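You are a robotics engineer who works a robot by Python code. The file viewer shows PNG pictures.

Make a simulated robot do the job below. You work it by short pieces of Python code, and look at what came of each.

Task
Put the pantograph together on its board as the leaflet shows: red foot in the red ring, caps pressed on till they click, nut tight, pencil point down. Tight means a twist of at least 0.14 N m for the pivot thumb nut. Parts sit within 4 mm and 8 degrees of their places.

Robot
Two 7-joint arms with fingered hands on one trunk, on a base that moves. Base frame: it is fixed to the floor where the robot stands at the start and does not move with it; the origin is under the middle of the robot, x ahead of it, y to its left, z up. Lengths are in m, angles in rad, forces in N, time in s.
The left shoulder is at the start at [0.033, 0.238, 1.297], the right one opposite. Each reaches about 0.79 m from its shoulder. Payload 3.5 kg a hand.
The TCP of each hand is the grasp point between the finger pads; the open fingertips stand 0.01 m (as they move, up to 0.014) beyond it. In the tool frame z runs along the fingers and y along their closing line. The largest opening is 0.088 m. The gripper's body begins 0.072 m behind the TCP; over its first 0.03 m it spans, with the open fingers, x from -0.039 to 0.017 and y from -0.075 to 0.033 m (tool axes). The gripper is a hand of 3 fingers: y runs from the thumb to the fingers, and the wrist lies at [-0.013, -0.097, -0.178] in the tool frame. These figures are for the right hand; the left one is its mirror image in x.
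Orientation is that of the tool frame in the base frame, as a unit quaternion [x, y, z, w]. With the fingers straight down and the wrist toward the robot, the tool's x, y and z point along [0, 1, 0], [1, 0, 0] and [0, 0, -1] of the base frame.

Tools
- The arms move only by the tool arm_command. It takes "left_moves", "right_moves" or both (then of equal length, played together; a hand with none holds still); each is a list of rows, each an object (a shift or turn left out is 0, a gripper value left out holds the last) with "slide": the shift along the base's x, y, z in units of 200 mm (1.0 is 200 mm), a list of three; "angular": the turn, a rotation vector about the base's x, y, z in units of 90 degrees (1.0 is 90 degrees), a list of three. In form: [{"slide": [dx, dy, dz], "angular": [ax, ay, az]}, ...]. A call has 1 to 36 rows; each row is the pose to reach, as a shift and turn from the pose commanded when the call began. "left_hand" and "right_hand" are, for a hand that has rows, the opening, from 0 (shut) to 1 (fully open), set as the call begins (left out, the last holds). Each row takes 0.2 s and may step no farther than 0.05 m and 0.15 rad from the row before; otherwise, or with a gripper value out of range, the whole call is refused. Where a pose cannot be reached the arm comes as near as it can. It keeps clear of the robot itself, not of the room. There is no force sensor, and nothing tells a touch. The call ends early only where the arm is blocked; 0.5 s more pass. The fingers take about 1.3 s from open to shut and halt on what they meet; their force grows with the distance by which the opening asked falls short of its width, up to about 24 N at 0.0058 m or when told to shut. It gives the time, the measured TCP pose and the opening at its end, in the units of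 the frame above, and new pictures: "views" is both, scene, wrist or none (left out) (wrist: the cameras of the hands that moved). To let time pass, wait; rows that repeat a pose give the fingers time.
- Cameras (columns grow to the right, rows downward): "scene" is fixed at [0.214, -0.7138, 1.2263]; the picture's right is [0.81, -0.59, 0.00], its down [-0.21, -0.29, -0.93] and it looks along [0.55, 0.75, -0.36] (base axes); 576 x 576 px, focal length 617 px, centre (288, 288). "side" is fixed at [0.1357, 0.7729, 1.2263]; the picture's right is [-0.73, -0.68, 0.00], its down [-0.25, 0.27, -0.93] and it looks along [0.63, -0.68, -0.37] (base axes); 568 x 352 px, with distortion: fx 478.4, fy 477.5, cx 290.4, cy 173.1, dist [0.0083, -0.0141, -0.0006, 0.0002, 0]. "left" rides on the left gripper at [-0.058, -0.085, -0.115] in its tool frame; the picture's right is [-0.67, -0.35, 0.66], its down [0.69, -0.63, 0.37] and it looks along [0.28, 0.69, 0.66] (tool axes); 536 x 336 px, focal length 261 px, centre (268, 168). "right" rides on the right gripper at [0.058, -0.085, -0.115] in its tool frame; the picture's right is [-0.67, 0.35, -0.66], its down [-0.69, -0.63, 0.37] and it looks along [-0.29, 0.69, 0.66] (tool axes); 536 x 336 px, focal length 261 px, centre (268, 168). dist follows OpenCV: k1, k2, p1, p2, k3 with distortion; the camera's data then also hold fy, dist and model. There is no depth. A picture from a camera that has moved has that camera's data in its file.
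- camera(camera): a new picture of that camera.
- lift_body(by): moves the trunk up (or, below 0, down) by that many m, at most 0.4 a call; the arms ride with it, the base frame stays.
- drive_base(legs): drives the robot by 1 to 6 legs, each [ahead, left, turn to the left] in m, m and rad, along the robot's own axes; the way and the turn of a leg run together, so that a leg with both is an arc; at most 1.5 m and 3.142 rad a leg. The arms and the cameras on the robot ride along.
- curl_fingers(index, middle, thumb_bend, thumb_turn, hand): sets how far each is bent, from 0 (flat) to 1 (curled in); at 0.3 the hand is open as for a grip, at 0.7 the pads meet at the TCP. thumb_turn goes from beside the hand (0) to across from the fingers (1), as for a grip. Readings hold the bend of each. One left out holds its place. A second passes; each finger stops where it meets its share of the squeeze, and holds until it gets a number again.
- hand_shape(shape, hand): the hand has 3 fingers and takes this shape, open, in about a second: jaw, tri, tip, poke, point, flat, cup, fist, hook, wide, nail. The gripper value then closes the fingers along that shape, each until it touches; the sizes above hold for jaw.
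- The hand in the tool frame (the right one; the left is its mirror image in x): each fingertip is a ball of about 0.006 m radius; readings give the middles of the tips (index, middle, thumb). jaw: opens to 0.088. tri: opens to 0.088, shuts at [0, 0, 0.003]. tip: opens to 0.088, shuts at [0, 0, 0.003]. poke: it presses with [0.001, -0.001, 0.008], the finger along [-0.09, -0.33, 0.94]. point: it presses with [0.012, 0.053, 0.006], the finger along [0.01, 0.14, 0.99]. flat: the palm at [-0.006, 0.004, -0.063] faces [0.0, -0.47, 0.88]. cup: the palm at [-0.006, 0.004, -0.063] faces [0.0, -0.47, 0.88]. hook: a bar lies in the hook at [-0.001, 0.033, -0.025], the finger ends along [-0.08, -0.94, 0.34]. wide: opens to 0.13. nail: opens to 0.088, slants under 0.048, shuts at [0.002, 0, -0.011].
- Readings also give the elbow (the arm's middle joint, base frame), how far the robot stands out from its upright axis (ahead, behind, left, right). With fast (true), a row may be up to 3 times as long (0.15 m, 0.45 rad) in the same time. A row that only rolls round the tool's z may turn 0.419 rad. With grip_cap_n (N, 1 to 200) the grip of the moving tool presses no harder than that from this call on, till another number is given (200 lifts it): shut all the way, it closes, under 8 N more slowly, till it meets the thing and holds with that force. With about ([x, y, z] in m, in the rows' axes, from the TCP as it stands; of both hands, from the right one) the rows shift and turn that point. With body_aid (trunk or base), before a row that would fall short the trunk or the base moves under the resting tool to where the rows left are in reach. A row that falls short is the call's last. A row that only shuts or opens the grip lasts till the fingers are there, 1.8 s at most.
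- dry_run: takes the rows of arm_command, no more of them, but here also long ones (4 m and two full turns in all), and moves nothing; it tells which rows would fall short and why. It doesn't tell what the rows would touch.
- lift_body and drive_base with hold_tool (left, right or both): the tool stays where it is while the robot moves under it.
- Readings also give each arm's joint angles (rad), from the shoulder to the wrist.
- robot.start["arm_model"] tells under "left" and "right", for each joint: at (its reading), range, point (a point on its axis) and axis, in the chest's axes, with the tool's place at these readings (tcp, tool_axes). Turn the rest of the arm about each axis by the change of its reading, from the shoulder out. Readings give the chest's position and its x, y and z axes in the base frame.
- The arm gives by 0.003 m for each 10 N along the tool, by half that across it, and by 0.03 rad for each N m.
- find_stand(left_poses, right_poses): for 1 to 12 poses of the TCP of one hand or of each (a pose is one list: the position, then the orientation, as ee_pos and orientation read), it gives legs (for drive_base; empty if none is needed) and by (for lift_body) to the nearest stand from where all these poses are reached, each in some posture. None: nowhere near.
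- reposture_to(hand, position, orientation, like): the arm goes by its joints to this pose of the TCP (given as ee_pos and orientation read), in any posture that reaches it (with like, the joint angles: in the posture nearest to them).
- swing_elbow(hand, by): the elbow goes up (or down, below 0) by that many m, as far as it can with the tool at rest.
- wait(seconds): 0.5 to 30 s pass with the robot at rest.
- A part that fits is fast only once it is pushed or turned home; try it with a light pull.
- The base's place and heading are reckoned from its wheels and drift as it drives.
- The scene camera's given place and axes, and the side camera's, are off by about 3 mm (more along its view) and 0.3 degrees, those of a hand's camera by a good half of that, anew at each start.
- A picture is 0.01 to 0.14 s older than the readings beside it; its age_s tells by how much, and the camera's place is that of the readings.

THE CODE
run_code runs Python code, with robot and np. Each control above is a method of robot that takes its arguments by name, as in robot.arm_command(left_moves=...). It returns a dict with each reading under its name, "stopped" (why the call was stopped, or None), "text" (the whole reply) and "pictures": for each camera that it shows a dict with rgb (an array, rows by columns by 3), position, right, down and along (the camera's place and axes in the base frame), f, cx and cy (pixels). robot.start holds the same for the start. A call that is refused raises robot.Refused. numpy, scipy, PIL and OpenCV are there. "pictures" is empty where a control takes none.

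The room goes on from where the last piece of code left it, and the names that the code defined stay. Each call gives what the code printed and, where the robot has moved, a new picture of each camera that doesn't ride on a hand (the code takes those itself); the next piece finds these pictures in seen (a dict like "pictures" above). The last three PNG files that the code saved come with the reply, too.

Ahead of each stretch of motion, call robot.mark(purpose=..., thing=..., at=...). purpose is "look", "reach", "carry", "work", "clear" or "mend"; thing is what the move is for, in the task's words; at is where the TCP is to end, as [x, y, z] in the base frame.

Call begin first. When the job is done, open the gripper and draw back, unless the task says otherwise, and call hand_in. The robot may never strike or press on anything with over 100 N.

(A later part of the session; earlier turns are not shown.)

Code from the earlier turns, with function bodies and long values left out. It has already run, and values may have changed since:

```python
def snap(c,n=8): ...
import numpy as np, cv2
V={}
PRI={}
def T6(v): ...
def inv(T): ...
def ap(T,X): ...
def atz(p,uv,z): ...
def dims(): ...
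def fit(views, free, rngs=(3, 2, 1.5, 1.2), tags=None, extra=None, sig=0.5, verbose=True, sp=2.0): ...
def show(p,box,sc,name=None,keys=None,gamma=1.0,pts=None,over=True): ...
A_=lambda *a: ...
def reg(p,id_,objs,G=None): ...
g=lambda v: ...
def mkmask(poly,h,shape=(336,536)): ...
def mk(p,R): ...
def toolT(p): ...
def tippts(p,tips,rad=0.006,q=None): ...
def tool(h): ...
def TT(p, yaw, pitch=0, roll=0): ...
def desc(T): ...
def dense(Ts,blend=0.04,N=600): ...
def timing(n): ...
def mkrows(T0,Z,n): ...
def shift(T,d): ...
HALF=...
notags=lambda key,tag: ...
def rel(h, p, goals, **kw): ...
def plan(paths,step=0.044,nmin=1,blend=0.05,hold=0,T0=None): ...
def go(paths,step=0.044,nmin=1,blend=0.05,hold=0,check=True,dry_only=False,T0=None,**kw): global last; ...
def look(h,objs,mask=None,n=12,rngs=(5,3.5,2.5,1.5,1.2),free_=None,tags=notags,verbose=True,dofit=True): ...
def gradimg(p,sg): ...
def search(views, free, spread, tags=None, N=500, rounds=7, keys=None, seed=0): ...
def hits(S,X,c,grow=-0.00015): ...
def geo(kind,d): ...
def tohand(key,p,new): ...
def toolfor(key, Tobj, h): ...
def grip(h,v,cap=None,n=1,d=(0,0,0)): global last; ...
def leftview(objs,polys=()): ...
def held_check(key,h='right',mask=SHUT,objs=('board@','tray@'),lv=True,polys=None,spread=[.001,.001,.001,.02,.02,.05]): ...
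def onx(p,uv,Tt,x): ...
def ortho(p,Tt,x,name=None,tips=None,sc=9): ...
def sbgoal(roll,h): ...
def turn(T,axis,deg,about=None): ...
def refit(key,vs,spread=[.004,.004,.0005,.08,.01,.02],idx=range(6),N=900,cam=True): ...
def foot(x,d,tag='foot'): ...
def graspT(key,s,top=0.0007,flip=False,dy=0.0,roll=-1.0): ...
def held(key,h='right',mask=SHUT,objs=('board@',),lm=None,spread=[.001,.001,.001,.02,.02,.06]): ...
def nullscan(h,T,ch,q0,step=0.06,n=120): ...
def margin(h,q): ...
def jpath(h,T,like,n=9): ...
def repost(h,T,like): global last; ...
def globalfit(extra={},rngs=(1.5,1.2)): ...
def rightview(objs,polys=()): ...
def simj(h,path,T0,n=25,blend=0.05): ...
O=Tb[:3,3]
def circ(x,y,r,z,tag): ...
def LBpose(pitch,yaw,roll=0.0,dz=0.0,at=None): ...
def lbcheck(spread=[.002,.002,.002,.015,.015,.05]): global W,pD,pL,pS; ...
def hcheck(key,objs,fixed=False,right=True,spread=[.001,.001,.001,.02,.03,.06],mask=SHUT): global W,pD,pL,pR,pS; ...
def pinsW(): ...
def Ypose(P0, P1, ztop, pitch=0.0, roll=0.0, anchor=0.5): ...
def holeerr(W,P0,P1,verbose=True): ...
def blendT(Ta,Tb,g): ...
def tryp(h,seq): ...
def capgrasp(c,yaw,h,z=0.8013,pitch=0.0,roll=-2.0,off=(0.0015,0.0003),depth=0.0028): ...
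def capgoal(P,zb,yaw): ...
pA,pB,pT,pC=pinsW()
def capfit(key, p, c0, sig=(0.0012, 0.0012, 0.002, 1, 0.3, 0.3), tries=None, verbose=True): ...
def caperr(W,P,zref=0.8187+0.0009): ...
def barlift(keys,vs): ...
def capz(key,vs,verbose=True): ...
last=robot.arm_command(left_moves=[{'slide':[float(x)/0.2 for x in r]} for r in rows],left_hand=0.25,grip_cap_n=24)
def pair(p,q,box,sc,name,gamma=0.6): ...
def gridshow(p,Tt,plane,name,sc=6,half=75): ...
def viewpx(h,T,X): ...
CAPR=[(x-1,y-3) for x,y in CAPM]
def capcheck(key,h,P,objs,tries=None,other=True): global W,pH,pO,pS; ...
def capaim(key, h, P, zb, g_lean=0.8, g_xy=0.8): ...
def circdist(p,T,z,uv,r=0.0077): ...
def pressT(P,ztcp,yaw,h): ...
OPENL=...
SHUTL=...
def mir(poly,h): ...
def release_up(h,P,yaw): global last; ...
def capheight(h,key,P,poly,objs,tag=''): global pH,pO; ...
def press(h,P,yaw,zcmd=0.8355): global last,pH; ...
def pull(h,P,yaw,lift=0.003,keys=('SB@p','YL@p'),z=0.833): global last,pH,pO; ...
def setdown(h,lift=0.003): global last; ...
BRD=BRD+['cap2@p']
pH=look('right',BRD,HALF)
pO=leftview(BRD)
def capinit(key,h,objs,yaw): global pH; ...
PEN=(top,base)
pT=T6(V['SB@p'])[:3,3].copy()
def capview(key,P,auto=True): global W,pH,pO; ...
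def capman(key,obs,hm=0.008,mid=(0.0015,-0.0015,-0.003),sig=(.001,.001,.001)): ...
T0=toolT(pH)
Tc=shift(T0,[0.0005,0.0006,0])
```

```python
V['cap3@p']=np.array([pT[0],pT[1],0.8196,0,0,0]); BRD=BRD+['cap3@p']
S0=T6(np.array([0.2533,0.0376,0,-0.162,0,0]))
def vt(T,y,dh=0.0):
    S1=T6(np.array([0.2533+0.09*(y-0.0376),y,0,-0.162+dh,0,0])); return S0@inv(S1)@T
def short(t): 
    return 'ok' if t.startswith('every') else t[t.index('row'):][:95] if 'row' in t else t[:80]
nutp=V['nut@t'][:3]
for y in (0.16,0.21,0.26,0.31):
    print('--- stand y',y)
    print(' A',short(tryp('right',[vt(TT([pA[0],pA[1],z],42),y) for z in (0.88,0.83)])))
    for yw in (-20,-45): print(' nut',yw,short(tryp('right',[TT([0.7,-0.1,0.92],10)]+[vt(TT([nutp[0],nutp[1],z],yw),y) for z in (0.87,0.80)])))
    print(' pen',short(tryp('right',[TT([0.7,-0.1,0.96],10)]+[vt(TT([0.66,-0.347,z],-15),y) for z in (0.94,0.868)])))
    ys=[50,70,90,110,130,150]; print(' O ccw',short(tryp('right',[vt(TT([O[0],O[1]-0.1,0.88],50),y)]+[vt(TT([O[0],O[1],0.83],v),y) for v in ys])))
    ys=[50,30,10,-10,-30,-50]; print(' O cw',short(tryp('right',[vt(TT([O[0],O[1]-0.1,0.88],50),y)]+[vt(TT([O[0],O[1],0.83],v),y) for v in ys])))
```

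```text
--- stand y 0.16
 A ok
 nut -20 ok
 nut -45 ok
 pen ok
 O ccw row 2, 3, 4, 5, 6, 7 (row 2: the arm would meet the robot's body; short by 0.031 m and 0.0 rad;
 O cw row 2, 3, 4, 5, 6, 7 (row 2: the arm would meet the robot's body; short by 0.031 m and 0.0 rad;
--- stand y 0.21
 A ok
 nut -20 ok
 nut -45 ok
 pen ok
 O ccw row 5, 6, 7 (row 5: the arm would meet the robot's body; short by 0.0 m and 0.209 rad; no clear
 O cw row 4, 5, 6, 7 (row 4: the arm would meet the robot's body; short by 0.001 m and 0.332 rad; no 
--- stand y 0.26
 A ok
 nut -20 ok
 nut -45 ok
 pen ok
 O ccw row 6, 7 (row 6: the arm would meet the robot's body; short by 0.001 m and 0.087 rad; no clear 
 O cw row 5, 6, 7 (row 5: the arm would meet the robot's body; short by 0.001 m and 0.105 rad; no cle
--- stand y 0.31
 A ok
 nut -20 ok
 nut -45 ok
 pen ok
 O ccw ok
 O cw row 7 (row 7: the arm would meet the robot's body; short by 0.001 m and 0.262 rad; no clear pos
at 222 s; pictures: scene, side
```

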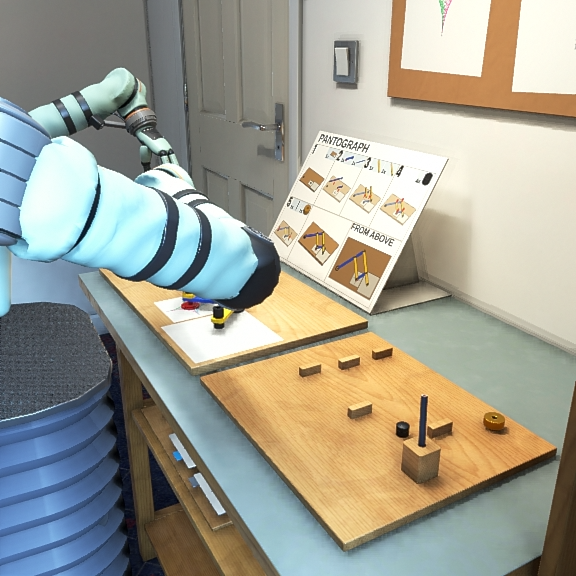

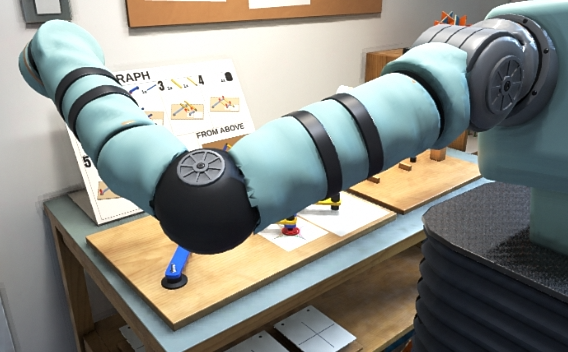

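```python
pS=snap('scene',8); reg(pS,None,[])
e1=atz(pS,(82,279),0.781); e2=atz(pS,(268,570),0.781); print('table edge',e1,e2,(e1-e2)[0]/(e1-e2)[1])
TRAY=['board@','tray@','cap1@t','nut@t']
gC=capgrasp(V['cap1@t'],33,'right',z=0.8032,off=(0.0013,0.001))
print('pencil top in tool',ap(inv(gC),PEN[0]),'r5',ap(inv(gC),[[0.712,-0.312,0.8044],[0.742,-0.324,0.8044],[0.709,-0.320,0.8044]]),'block',ap(inv(gC),[[0.672,-0.341,0.8263],[0.643,-0.338,0.8263]]))
T0=toolT(pH)
path=[shift(T0,[0,0,0.035]),TT([0.69,-0.06,0.90],37),shift(gC,[0.002,0.025,0.075]),shift(gC,[0,0,0.024])]
robot.mark(purpose='reach',thing='cap',at=[float(v) for v in gC[:3,3]])
go({'right':path},T0={'right':T0},right_hand=0.32,grip_cap_n=24)
print(last['right_joint angles'],[l for l in last['text'].split('\n') if 'reach' in l])
pR=look('right',TRAY,HALF)
show(pR,(0,0,536,336),2,'a.png',pts=tippts(pR,last['right_fingertips']))
```

```text
table edge [0.567  0.4788 0.781 ] [ 0.4518 -0.3602  0.781 ] 0.13730661073175238
pencil top in tool [-0.0293 -0.0492 -0.079 ] r5 [[-0.0278  0.0077 -0.001 ]
 [-0.0542  0.0263 -0.0003]
 [-0.0329  0.0008 -0.0012]] block [[-0.0304 -0.0409 -0.0246]
 [-0.012  -0.0636 -0.0254]]
right p=[ 0.6913 -0.2922  0.8284] yaw=33.04 tilt(about x -1.89, about y -0.28) | err mm [0.86 0.62 1.28] mrad [-5.1 -1.   0.5] | ee-cam [-1.1 -0.9 -1. ] w 0.0269 elbow [0.3569, -0.4939, 1.0464] tips [[0.0049, 0.0195, 0.0034], [-0.0086, 0.0207, 0.0032], [0.0001, -0.021, 0.0036]]
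t 230.2 chest [0.2708, 0.0322, 1.1371] base [0.2533, 0.0376, -0.162]
[0.628, 1.232, -0.696, 1.93, 1.457, -0.909, 0.246] []
  right150 tray@:53/0.13 cap1@t:77/0.15 nut@t:31/0.21
right150 n [-0.0005  0.0004 -0.0005  0.     -0.0013 -0.0007] sd [0.0002 0.0002 0.0002 0.0007 0.0011 0.0007] p=[ 0.6904 -0.2925  0.8281] yaw=33.04 tilt(about x -1.81, about y -0.24)
at 230 s; pictures: scene, side, a.png
```

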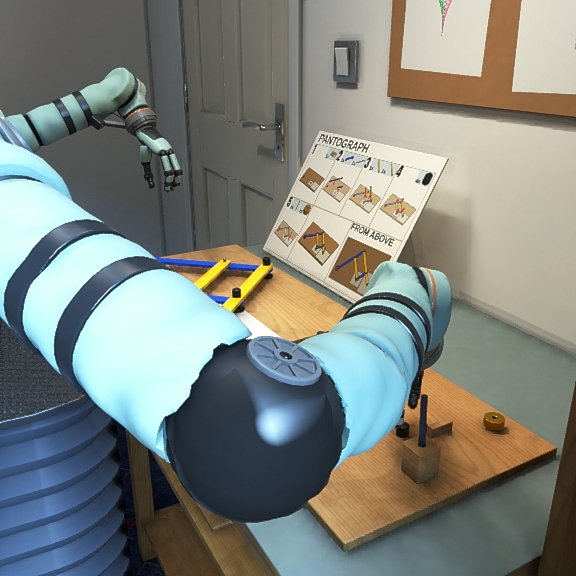

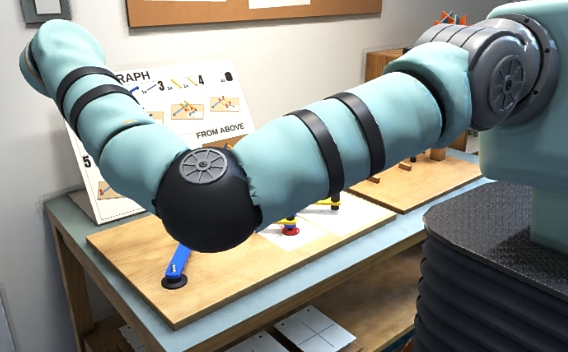

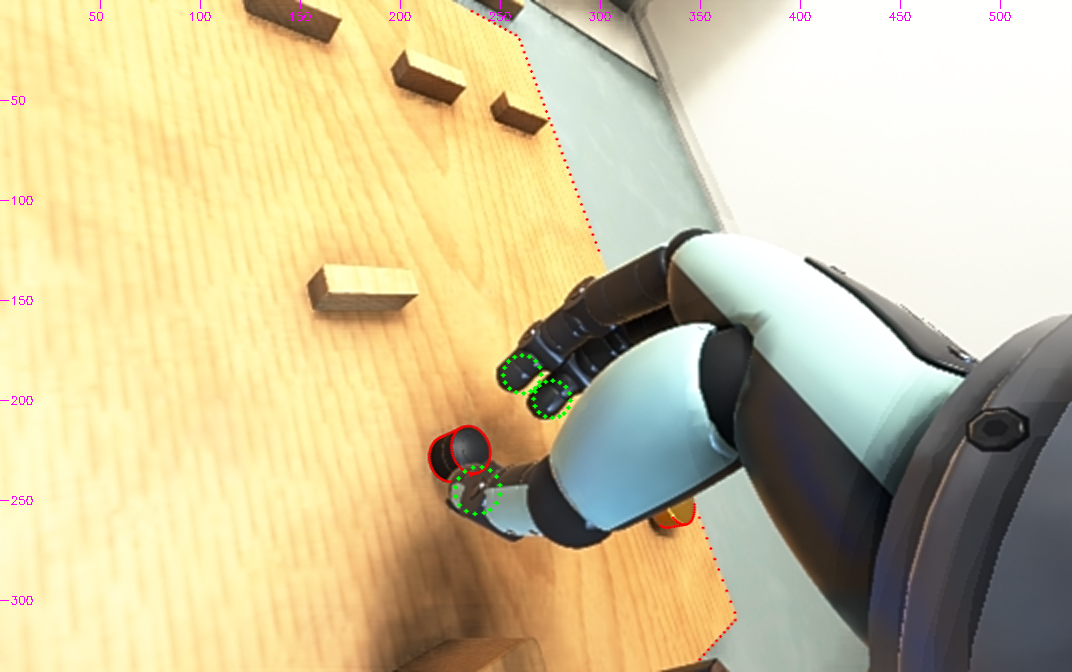

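```python
T0=toolT(pR)
Tg=gC.copy(); Tg[:2,3]=T0[:2,3]+0.7*(gC[:2,3]-T0[:2,3])
go({'right':[shift(Tg,[0,0,0.012]),shift(Tg,[0,0,-0.0002])]},T0={'right':T0},nmin=4,blend=0.004)
pR=look('right',TRAY,HALF)
print('cap in tool',ap(inv(toolT(pR)),V['cap1@t'][:3]+[0,0,0.008]))
show(pR,(0,0,536,336),2,'a.png',pts=tippts(pR,last['right_fingertips']))
```

```text
right p=[ 0.6926 -0.2922  0.8036] yaw=33.05 tilt(about x -2.26, about y -0.15) | err mm [2.13 0.55 0.62] mrad [ 0.2 -5.2  0.8] | ee-cam [-2.3 -0.9 -1.3] w 0.0269 elbow [0.3561, -0.4866, 1.0311] tips [[0.0049, 0.0195, 0.0034], [-0.0086, 0.0207, 0.0032], [-0.0005, -0.02, 0.0014]]
t 231.3 chest [0.2704, 0.0326, 1.1372] base [0.2533, 0.0376, -0.162]
  right151 tray@:47/0.15 cap1@t:106/0.21 nut@t:51/0.23
right151 n [-0.0006 -0.0004 -0.0009 -0.0001  0.0002 -0.0016] sd [0.0002 0.0001 0.0003 0.0006 0.0012 0.0008] p=[ 0.6915 -0.292   0.8039] yaw=32.99 tilt(about x -2.20, about y -0.19)
cap in tool [-0.0014 -0.0005  0.0053]
at 231 s; pictures: scene, side, a.png
```

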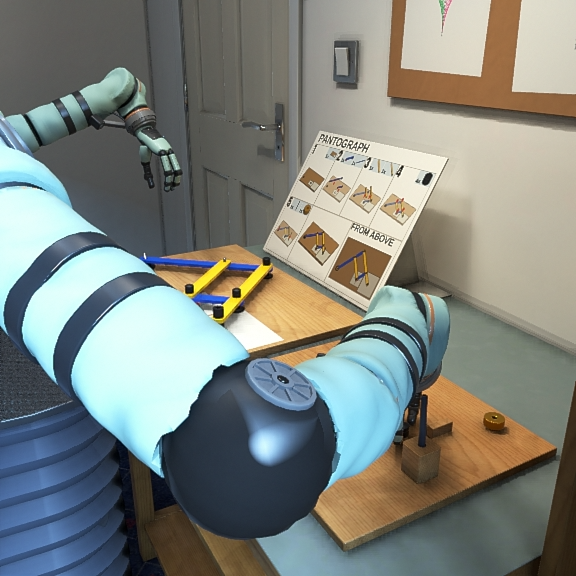

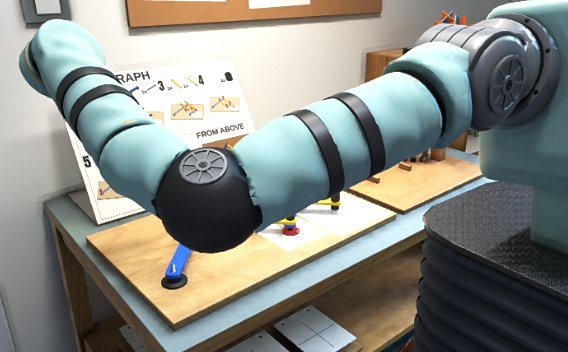

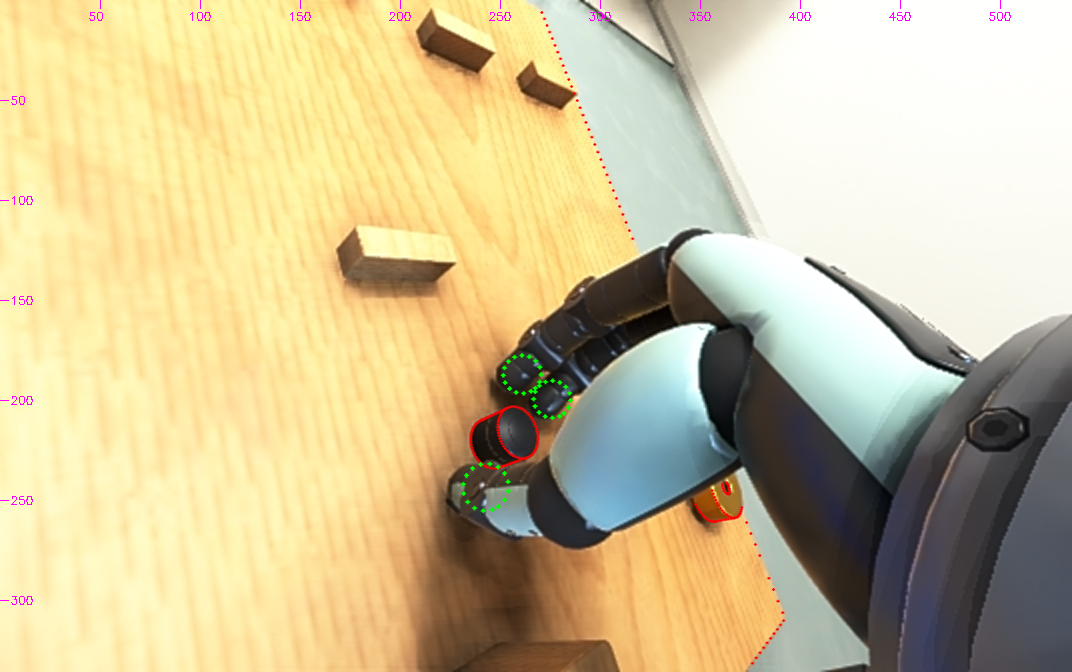

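```python
T0=toolT(pR); e=ap(inv(T0),V['cap1@t'][:3]+[0,0,0.008])-[-0.0012,0.0004,0.0047]; d=T0[:3,:3]@e*0.8; print(d)
grip('right',0.122,cap=6,n=5,d=d)
capinit('cap1@t','right',TRAY,33)
```

```text
[-0.0005 -0.0005 -0.0005]
grip right 0.0095 [[0.0055, 0.0093, 0.0034], [-0.0084, 0.0117, 0.0029], [-0.0001, -0.0116, 0.0033]] None t 233.4
  right152 tray@:44/0.14 nut@t:56/0.21
right152 n [ 0.0005 -0.0004 -0.0011  0.0011  0.0007 -0.0002] sd [0.0004 0.0004 0.0007 0.0008 0.0013 0.0013] p=[ 0.6906 -0.2923  0.8039] yaw=33.03 tilt(about x -2.08, about y -0.12)
score 22.8 [ 0.0013 -0.0023 -0.0113 -0.0011  0.0303  0.0275] change [-0.09 -1.17  0.18] [-0.2  1.5]
at 233 s; pictures: scene, side, a.png
```

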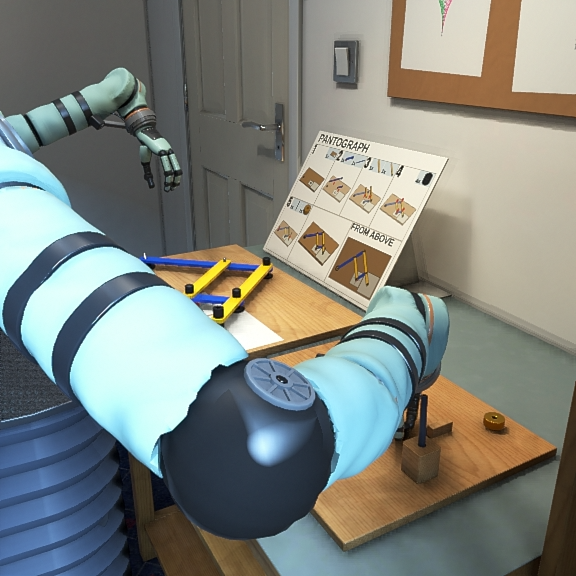

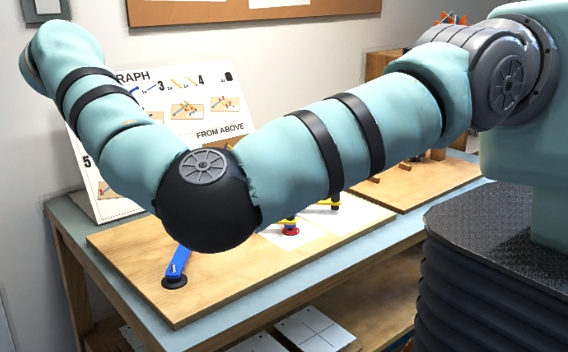

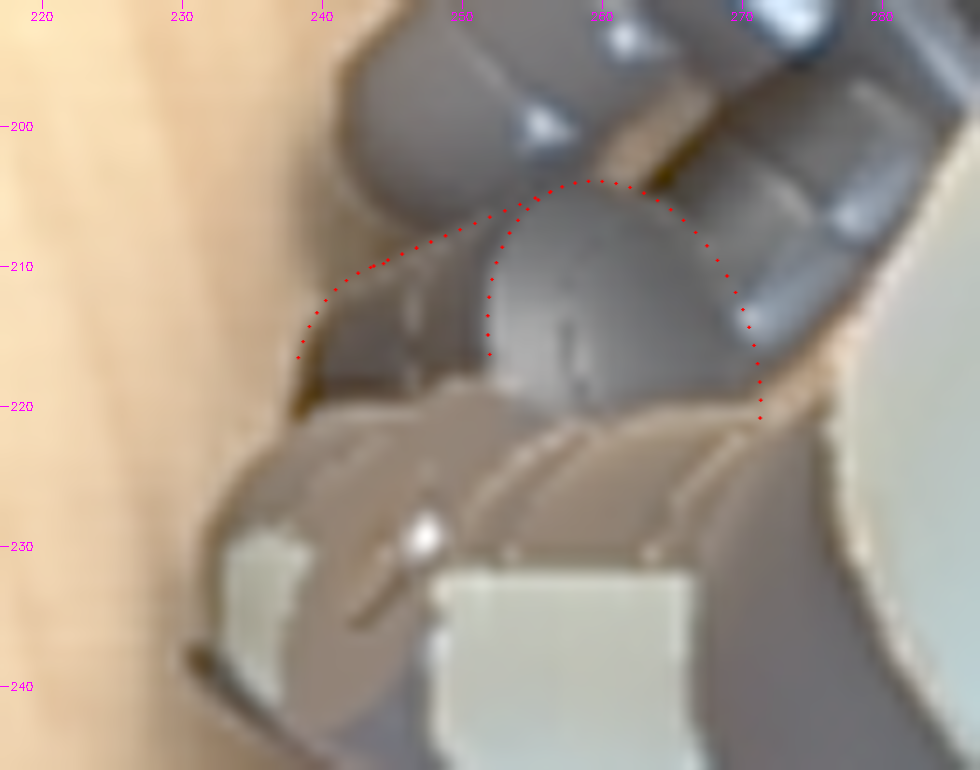

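```python
Dl=np.array([0.037,0.272,0])
print('left view after shift A,O',viewpx('left',shift(toolT(pO),Dl),[pA,O]))
Th=toolfor('cap1@R',capgoal(pA,0.8268+0.0009+0.035,42),'right'); Tpre=shift(Th,-Dl); print(desc(Tpre))
T0=toolT(pH)
robot.mark(purpose='carry',thing='cap',at=[float(v) for v in Th[:3,3]-[0,0,0.04]])
go({'right':[shift(T0,[0.002,0.003,0.06]),shift(Tpre,[-0.02,-0.08,0.008]),Tpre]},T0={'right':T0},step=0.042)
c_,s_=np.cos(-0.162),np.sin(-0.162); leg=[float(c_*Dl[0]+s_*Dl[1]),float(-s_*Dl[0]+c_*Dl[1]),0.0]; print(leg)
last=robot.drive_base(legs=[leg]); print(last['text'])
pH=look('right',BRD+['cap1@R'],CAPR,dofit=False); pO=look('left',BRD,HALF,dofit=False)
show(pH,(0,0,536,336),2,'a.png'); show(pO,(0,0,536,336),2,'b.png')
```

```text
left view after shift A,O [[290, 41], [374, 47]]
p=[0.7613 0.0353 0.8757] yaw=42.07 tilt(about x -1.85, about y -1.60)
right p=[0.7633 0.0362 0.8741] yaw=41.78 tilt(about x -1.95, about y -1.29) | err mm [ 2.02  0.88 -1.65] mrad [ 5.2  2.2 -4.9] | ee-cam [-0.3  0.1 -1.9] w 0.0096 elbow [0.5473, -0.2897, 1.0088] tips [[0.0044, 0.0083, 0.0037], [-0.0084, 0.0117, 0.0029], [-0.0004, -0.0131, 0.0025]]
t 236.3 chest [0.2714, 0.0326, 1.137] base [0.2533, 0.0376, -0.162]
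[-0.007355969923447565, 0.27440643160553896, 0.0]
time: 238.8
left_ee_pos: [0.7672, 0.7124, 0.9605]
left_orientation: [0.985, 0.174, 0.002, 0.001]
left_grip_width: 0.0353
left_shape: jaw
left_bend: [0.54, 0.54, 0.55, 1.0]
left_fingertips: [[-0.005, 0.0243, 0.0032], [0.0087, 0.0245, 0.0026], [0.0, -0.0239, 0.0017]]
left_joint angles: [0.175, 1.272, 0.349, 1.592, 2.449, -1.932, -0.37]
left_elbow: [0.4717, 0.8109, 1.0519]
right_ee_pos: [0.7983, 0.308, 0.8725]
right_orientation: [0.406, 0.914, 0.01, 0.02]
right_grip_width: 0.0083
right_shape: jaw
right_bend: [0.67, 0.64, 0.66, 1.0]
right_fingertips: [[0.0054, 0.0094, 0.0033], [-0.0092, 0.012, 0.0035], [-0.0004, -0.0131, 0.0025]]
right_joint angles: [1.201, 0.403, -1.002, 1.635, 1.175, -1.354, 0.84]
right_elbow: [0.5865, -0.0167, 1.0119]
trunk travel left (down, up): [-0.214, 0.241]
robot x, y, heading: [0.2877, 0.3044, -0.154]
stands out: [0.545, 0.265, 0.628, 0.332]
chest position: [0.3066, 0.3029, 1.1368]
chest axes: [[0.976, -0.1523, -0.1559], [0.1539, 0.9881, -0.0018], [0.1543, -0.0223, 0.9878]]
at 239 s; pictures: scene, side, a.png, b.png
```

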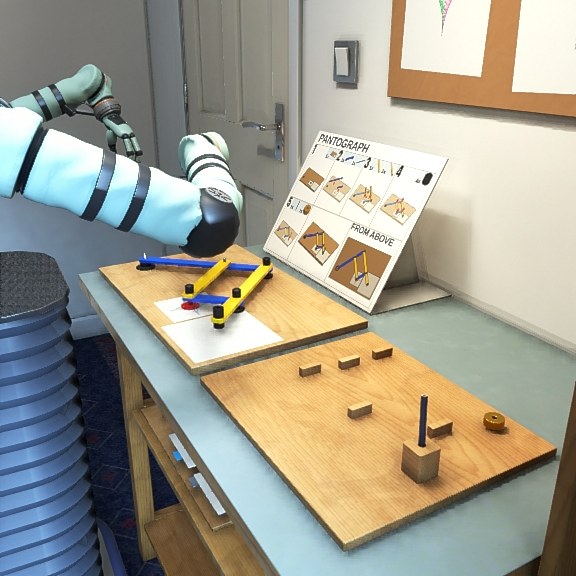

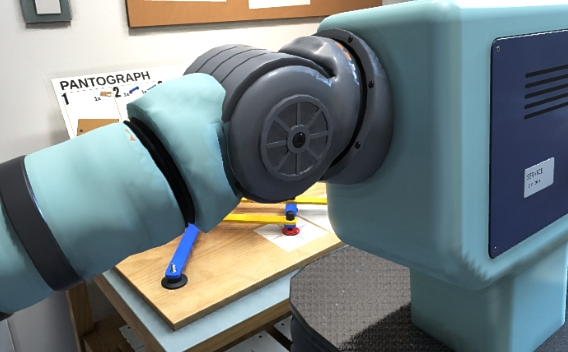

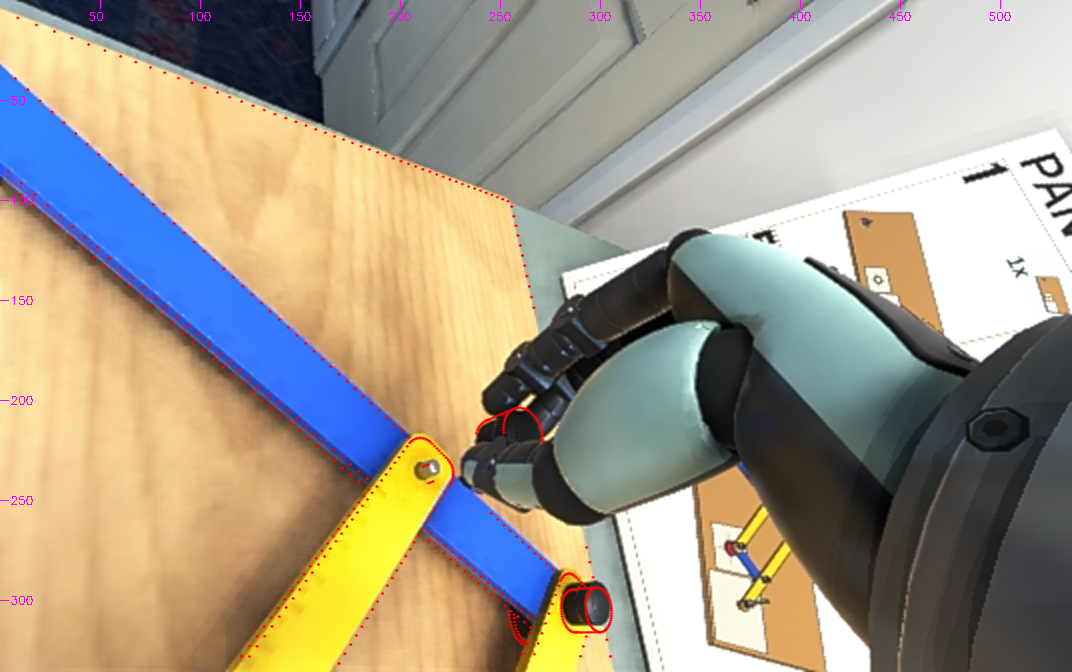

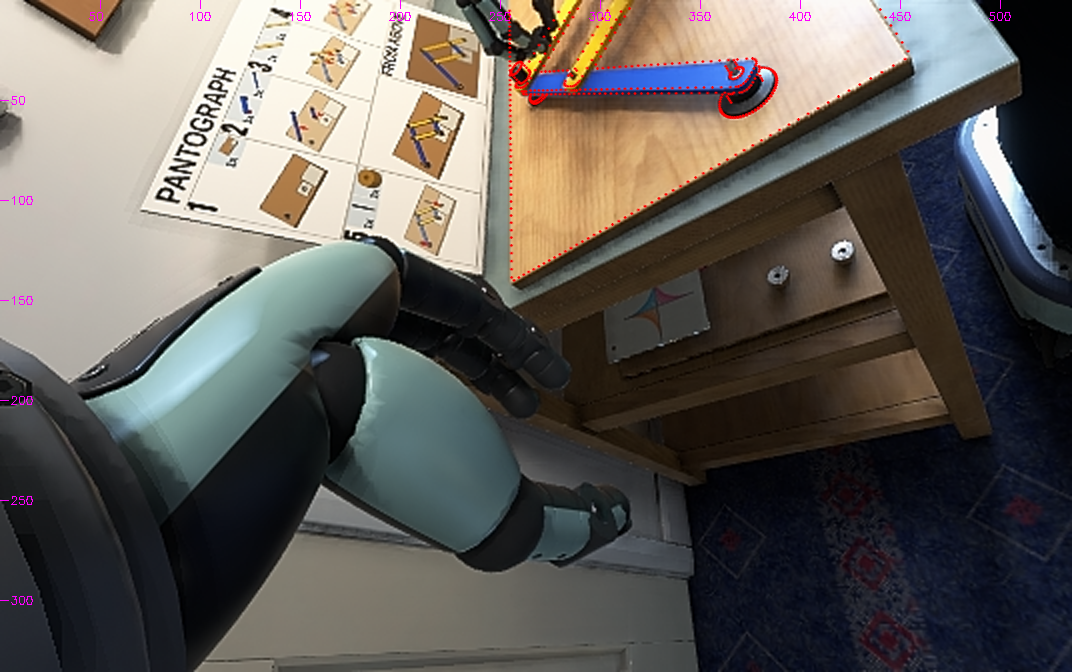

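```python
V['G1']=np.zeros(6); PRI['G1']=(np.zeros(6),np.array([.01,.01,1e-4,.02,1e-4,1e-4]))
for p in (pH,pO): p['G']='G1'
pO['mask']|=mkmask([(220,0),(280,0),(280,32),(220,32)],'right')
G,SD=fit([pH,pO],{'G1':[0,1,3],'n_'+pH['id']:None,'n_'+pO['id']:None},rngs=(5,4,3,2,1.5,1.2),tags=lambda k,t:k!='cap1@R' and t!='stud')
print(V['G1'],SD['G1'],V['n_'+pH['id']],V['n_'+pO['id']]); G1=T6(V['G1']); print('shift at A, nut',ap(G1,pA)-pA,ap(G1,nutp)-nutp)
show(pH,(0,0,536,336),2,'a.png')
```

```text
right153 board@:58/0.18 LB@p:178/0.12 YS@p:81/0.13 YL@p:25/0.15 cap0@p:75/0.13
  left154 board@:151/0.28 LB@p:115/0.22 YS@p:29/0.13 YL@p:19/0.20 cap0@p:25/0.12
[-0.0027  0.0035  0.     -0.0067  0.      0.    ] [0.0009 0.0011 0.     0.0011 0.     0.    ] [0.0003 0.0001 0.0004 0.0003 0.0001 0.0006] [ 0.0007  0.     -0.0001  0.0005 -0.0001  0.0009]
shift at A, nut [-0.0007 -0.0018  0.    ] [-0.005  -0.0018  0.    ]
at 239 s; pictures: a.png
```

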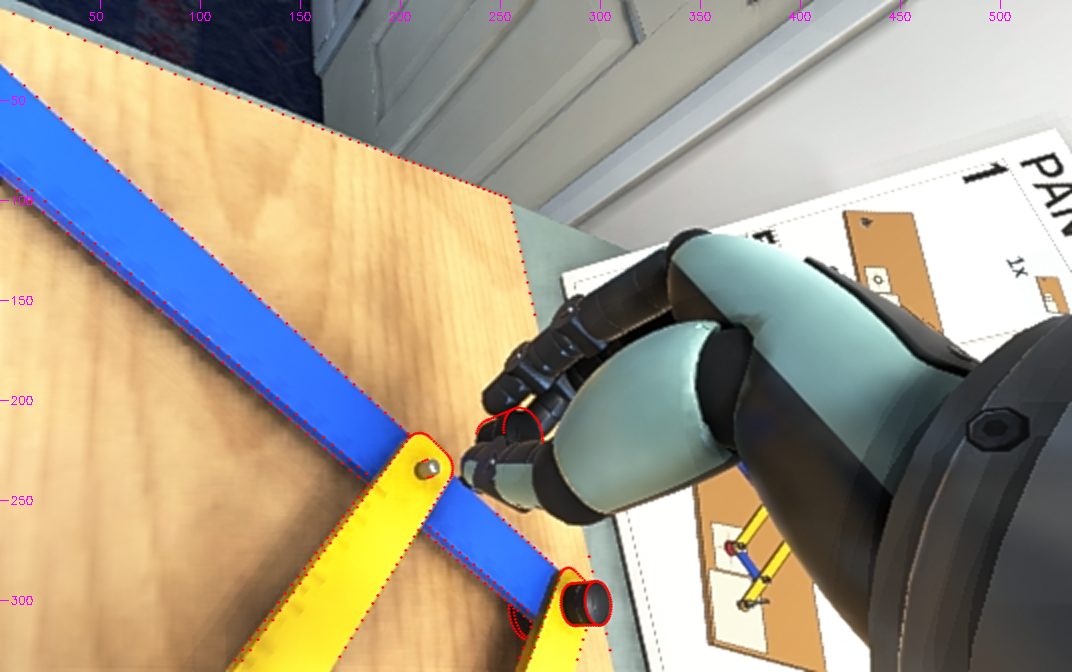

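```python
GW=T6(V['G1'])
_snap0,_tool0,_plan0=snap,tool,plan
def fixp(p):
    p['position']=ap(GW,p['position'])
    for k in ('right','down','along'): p[k]=GW[:3,:3]@np.array(p[k])
    p.pop('Tg',None); p.pop('G',None); return p
def snap(c,n=8):
    p=_snap0(c,n); return fixp(p) if c in('left','right') else p
def tool(h): return GW@_tool0(h)
def plan(paths,step=0.044,nmin=1,blend=0.05,hold=0,T0=None):
    T0=dict(T0 or {}); I=inv(GW)
    for h in paths:
        if h not in T0: T0[h]=tool(h)
    return _plan0({h:[I@T for T in v] for h,v in paths.items()},step,nmin,blend,hold,{h:I@T for h,T in T0.items()})
pl2=look('left',BRD,HALF,dofit=False); pl2['mask']|=mkmask([(220,0),(280,0),(280,32),(220,32)],'right')
fit([pl2],{'n_'+pl2['id']:None},tags=notags)
capview('cap1@R',pA,auto=False)
```

```text
left155 board@:151/0.28 LB@p:116/0.22 YS@p:29/0.12 YL@p:18/0.19 cap0@p:25/0.11
  right156 board@:58/0.19 LB@p:178/0.12 YS@p:81/0.14 YL@p:25/0.16 cap0@p:75/0.13
right156 n [0.0003 0.0001 0.0004 0.0003 0.     0.0006] sd [0.0002 0.0002 0.0001 0.0004 0.0009 0.0006] p=[0.7982 0.3072 0.8733] yaw=41.77 tilt(about x -1.97, about y -1.61)
cap bottom - pin mm [-0.07 -0.08] above seat 40.70 top 40.70 axis lean deg [-0.1 -0.1]
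crop origin 217 191
at 239 s; pictures: a.png, b.png
```

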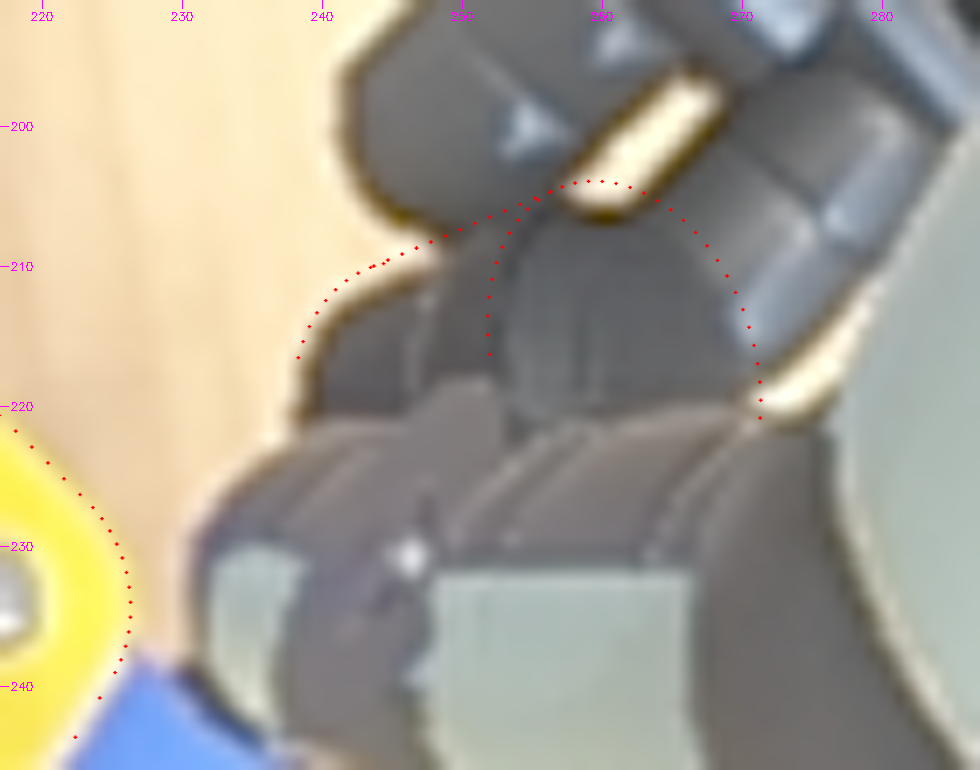

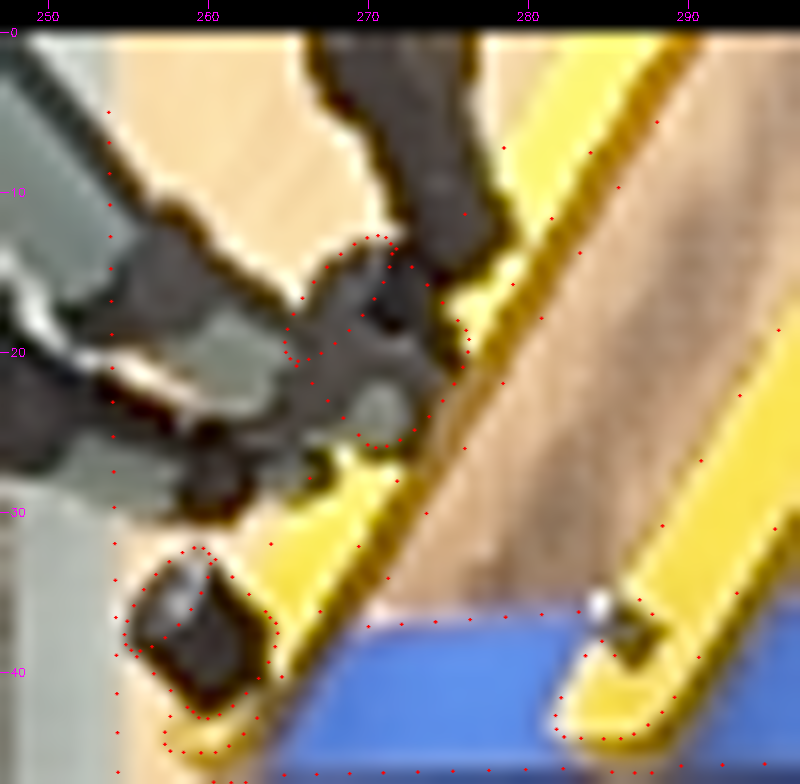

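```python
W=capman('cap1@R',[(pH,[(238,220),(238.4,216),(240.3,212.8),(243.5,210.8)],[(246.3,218),(246.6,214),(247.5,211.5)],[(253,219),(252.8,213),(254,209),(260,205.4),(263,205.6)]),(pO,[(275.8,20)],[],[(266.3,16),(268.5,13.8),(270.5,12.8)])],mid=(0.0008,-0.002,-0.003))
caperr(W,pA)
T0=toolT(pH)
T1=capaim('cap1@R','right',pA,0.8268+0.0009+0.0028,g_lean=0.6,g_xy=0.9)
go({'right':[shift(T1,[0,0,0.012]),T1]},T0={'right':T0},nmin=5,blend=0.005)
capview('cap1@R',pA,auto=False)
```

```text
res [-0.6  0.3  0.1 -0.3  0.6  0.7  0.5 -0.3 -0.5 -0.4 -0.6  0.6 -1.   0.2 -0.3 -0.7  0.1 -0.6 -0.2  0.2  0.3] mid [ 0.91 -2.58 -3.2 ] [2.1 3.7]
cap bottom - pin mm [-0.73 -0.35] above seat 40.80 top 40.79 axis lean deg [ 1.6 -1.4]
right p=[0.7965 0.3075 0.846 ] yaw=41.76 tilt(about x -1.98, about y -2.64) | err mm [-2.11 -0.25  2.61] mrad [ 1.5  5.1 -0.7] | ee-cam [ 1.   0.6 -1.3] w 0.0083 elbow [0.5795, -0.0122, 0.9941] tips [[0.0054, 0.0094, 0.0033], [-0.0092, 0.012, 0.0035], [-0.0004, -0.0131, 0.0025]]
t 240.1 chest [0.3066, 0.3027, 1.1368] base [0.2877, 0.3042, -0.154]
  right158 board@:48/0.16 LB@p:171/0.10 YS@p:78/0.12 YL@p:28/0.25 cap0@p:80/0.10
right158 n [ 0.0007  0.0008  0.0016 -0.001  -0.0002  0.0012] sd [0.0002 0.0001 0.0001 0.0003 0.0009 0.0005] p=[0.7982 0.3071 0.8452] yaw=41.85 tilt(about x -1.99, about y -2.65)
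cap bottom - pin mm [-0.55 -0.66] above seat 12.73 top 12.73 axis lean deg [ 0.9 -0.7]
crop origin 217 192
at 240 s; pictures: scene, side, a.png, b.png
```

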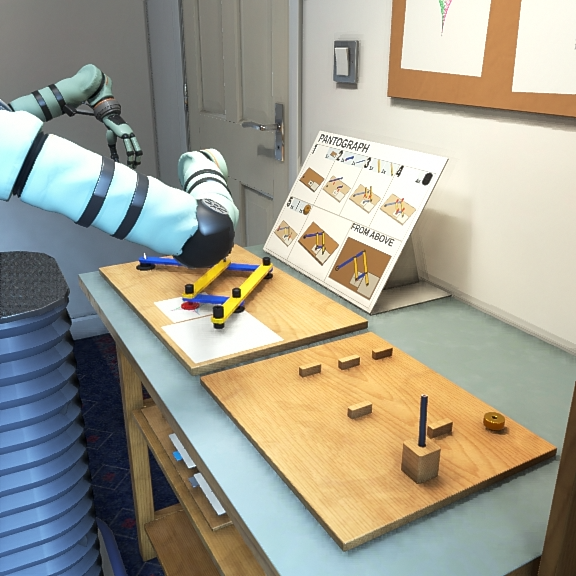

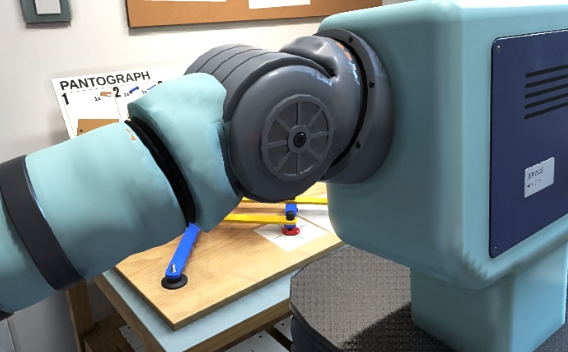

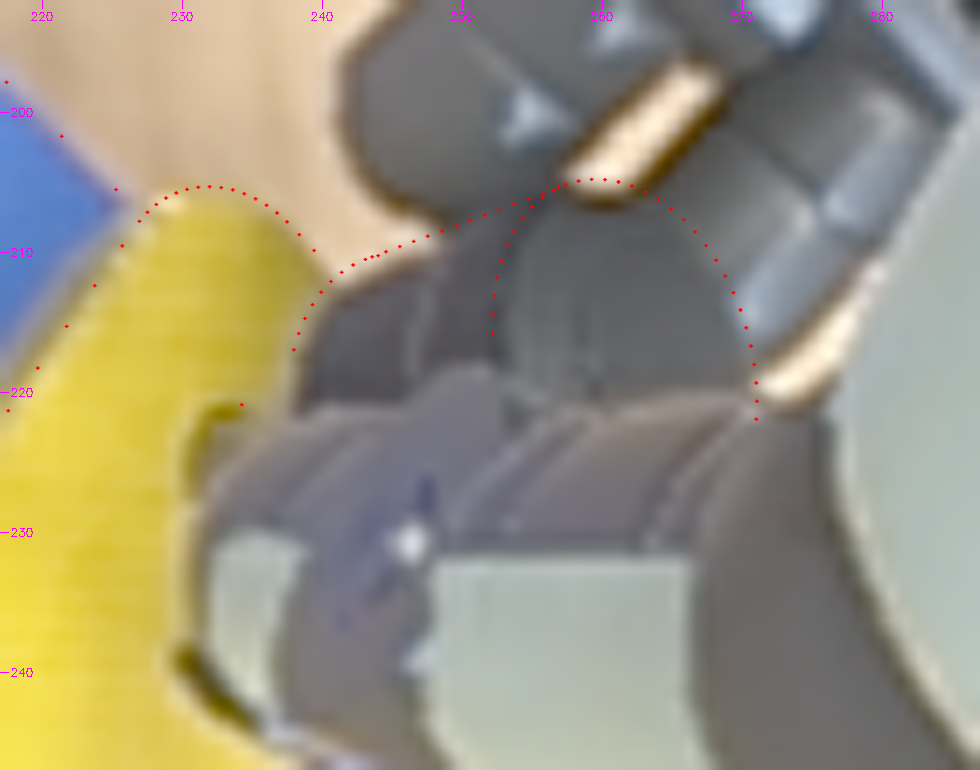

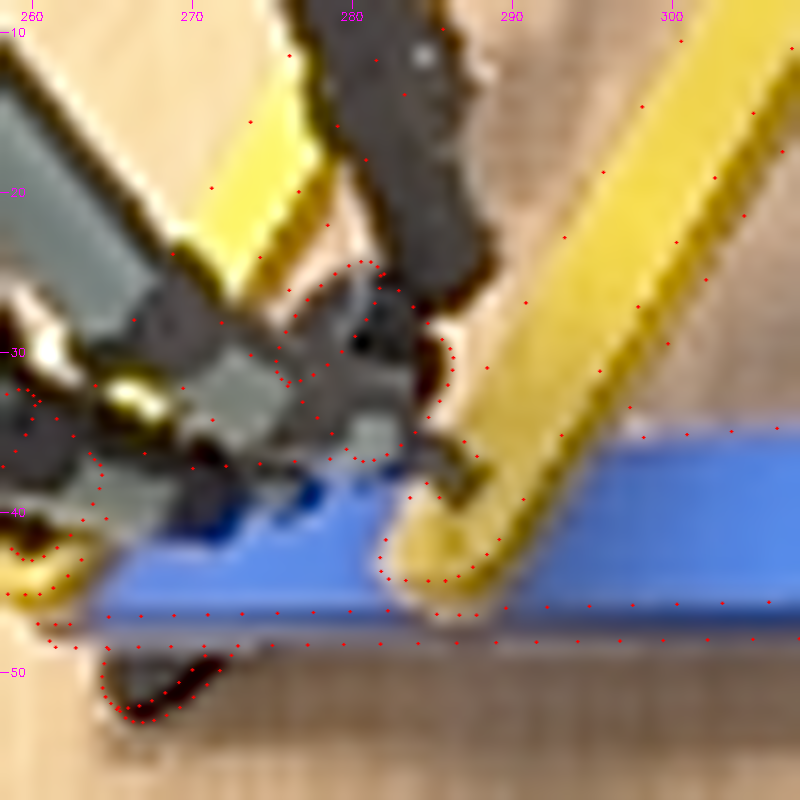

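```python
T0=toolT(pH)
Tc=shift(T0,[0.0005,0.0006,0])
go({'right':[shift(Tc,[0,0,-0.002]),shift(Tc,[0,0,-0.0088])]},T0={'right':T0},nmin=6,blend=0.0005)
capview('cap1@R',pA,auto=False)
```

```text
right p=[0.7997 0.307  0.8358] yaw=41.83 tilt(about x -2.03, about y -2.63) | err mm [ 0.95 -0.73 -0.66] mrad [ 0.7 -0.3 -0.3] | ee-cam [-0.4  2.7 -0.1] w 0.0083 elbow [0.5812, -0.0114, 0.9892] tips [[0.0054, 0.0094, 0.0033], [-0.0092, 0.012, 0.0035], [-0.0004, -0.0131, 0.0025]]
t 241.4 chest [0.3066, 0.3028, 1.1368] base [0.2877, 0.3042, -0.154]
  right160 board@:50/0.18 LB@p:171/0.11 YS@p:75/0.17 YL@p:27/0.24 cap0@p:83/0.11
right160 n [-0.0006 -0.001   0.0001  0.      0.0002 -0.    ] sd [0.0001 0.0001 0.0001 0.0003 0.0008 0.0005] p=[0.7994 0.3081 0.8357] yaw=41.82 tilt(about x -2.04, about y -2.64)
cap bottom - pin mm [0.64 0.34] above seat 3.16 top 3.15 axis lean deg [ 0.9 -0.7]
crop origin 217 192
at 241 s; pictures: scene, side, a.png, b.png
```

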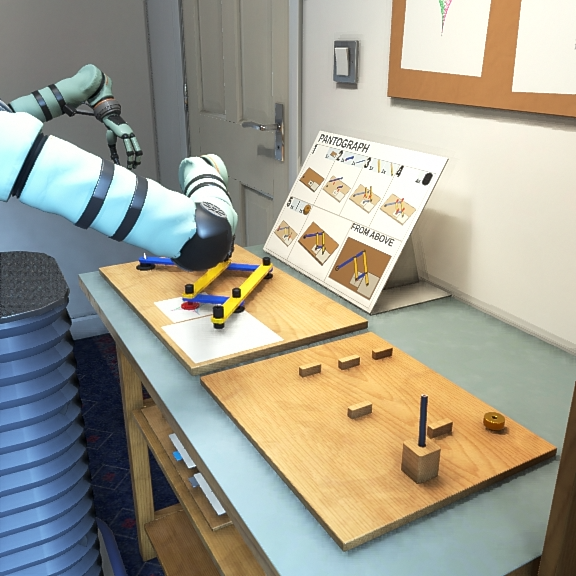

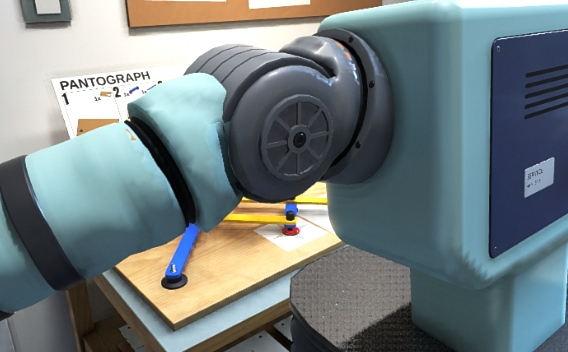

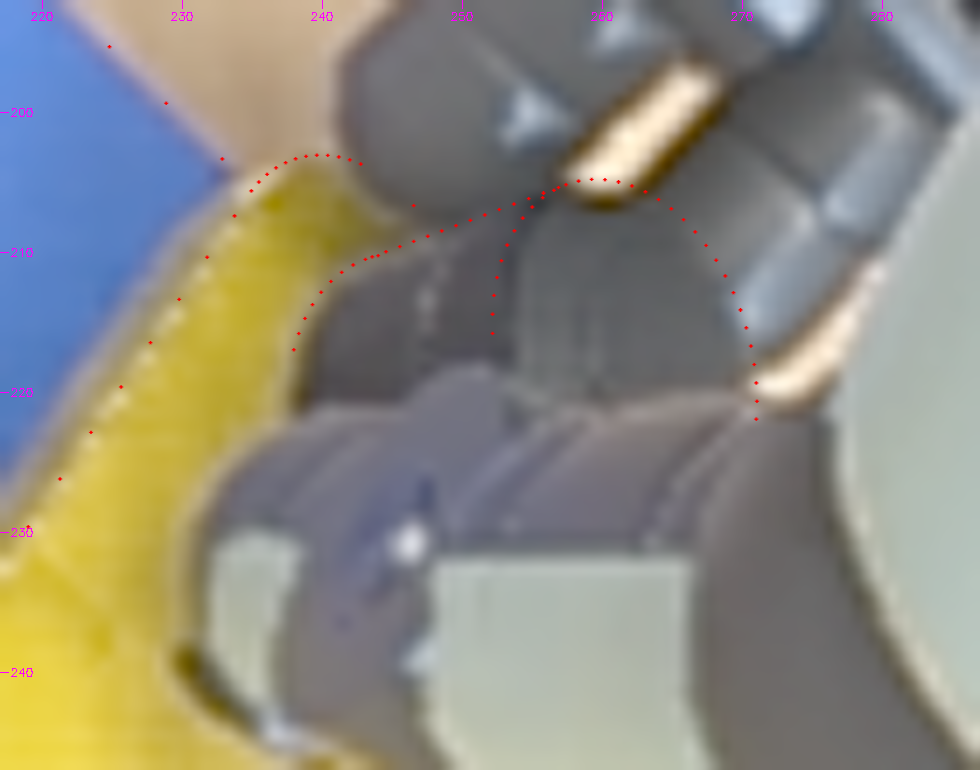

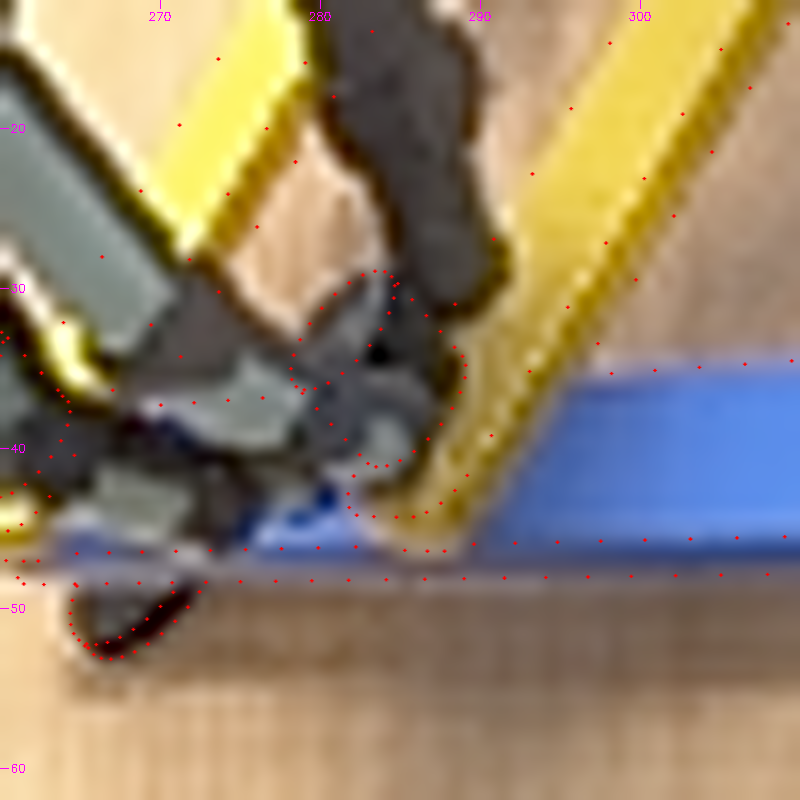

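```python
import inspect
release_up('right',pA,42); capheight('right','cap1@p',pA,OPENL,BRD,'pre')
```

```text
0.0221 None
  right162 board@:50/0.18 LB@p:165/0.10 YS@p:75/0.13 YL@p:29/0.27 cap0@p:84/0.14
right162 n [-0.0009 -0.0001 -0.0004 -0.0018  0.0001  0.0009] sd [0.0002 0.0001 0.0001 0.0003 0.0009 0.0006] p=[0.8002 0.307  0.848 ] yaw=41.81 tilt(about x -1.99, about y -0.67)
cap1@p score 64.0 above seat mm 1.11 xy [ 0.14 -0.02] tilt [ 1.4 -0.5] sd z 0.42
at 243 s; pictures: scene, side, a.png, b.png
```

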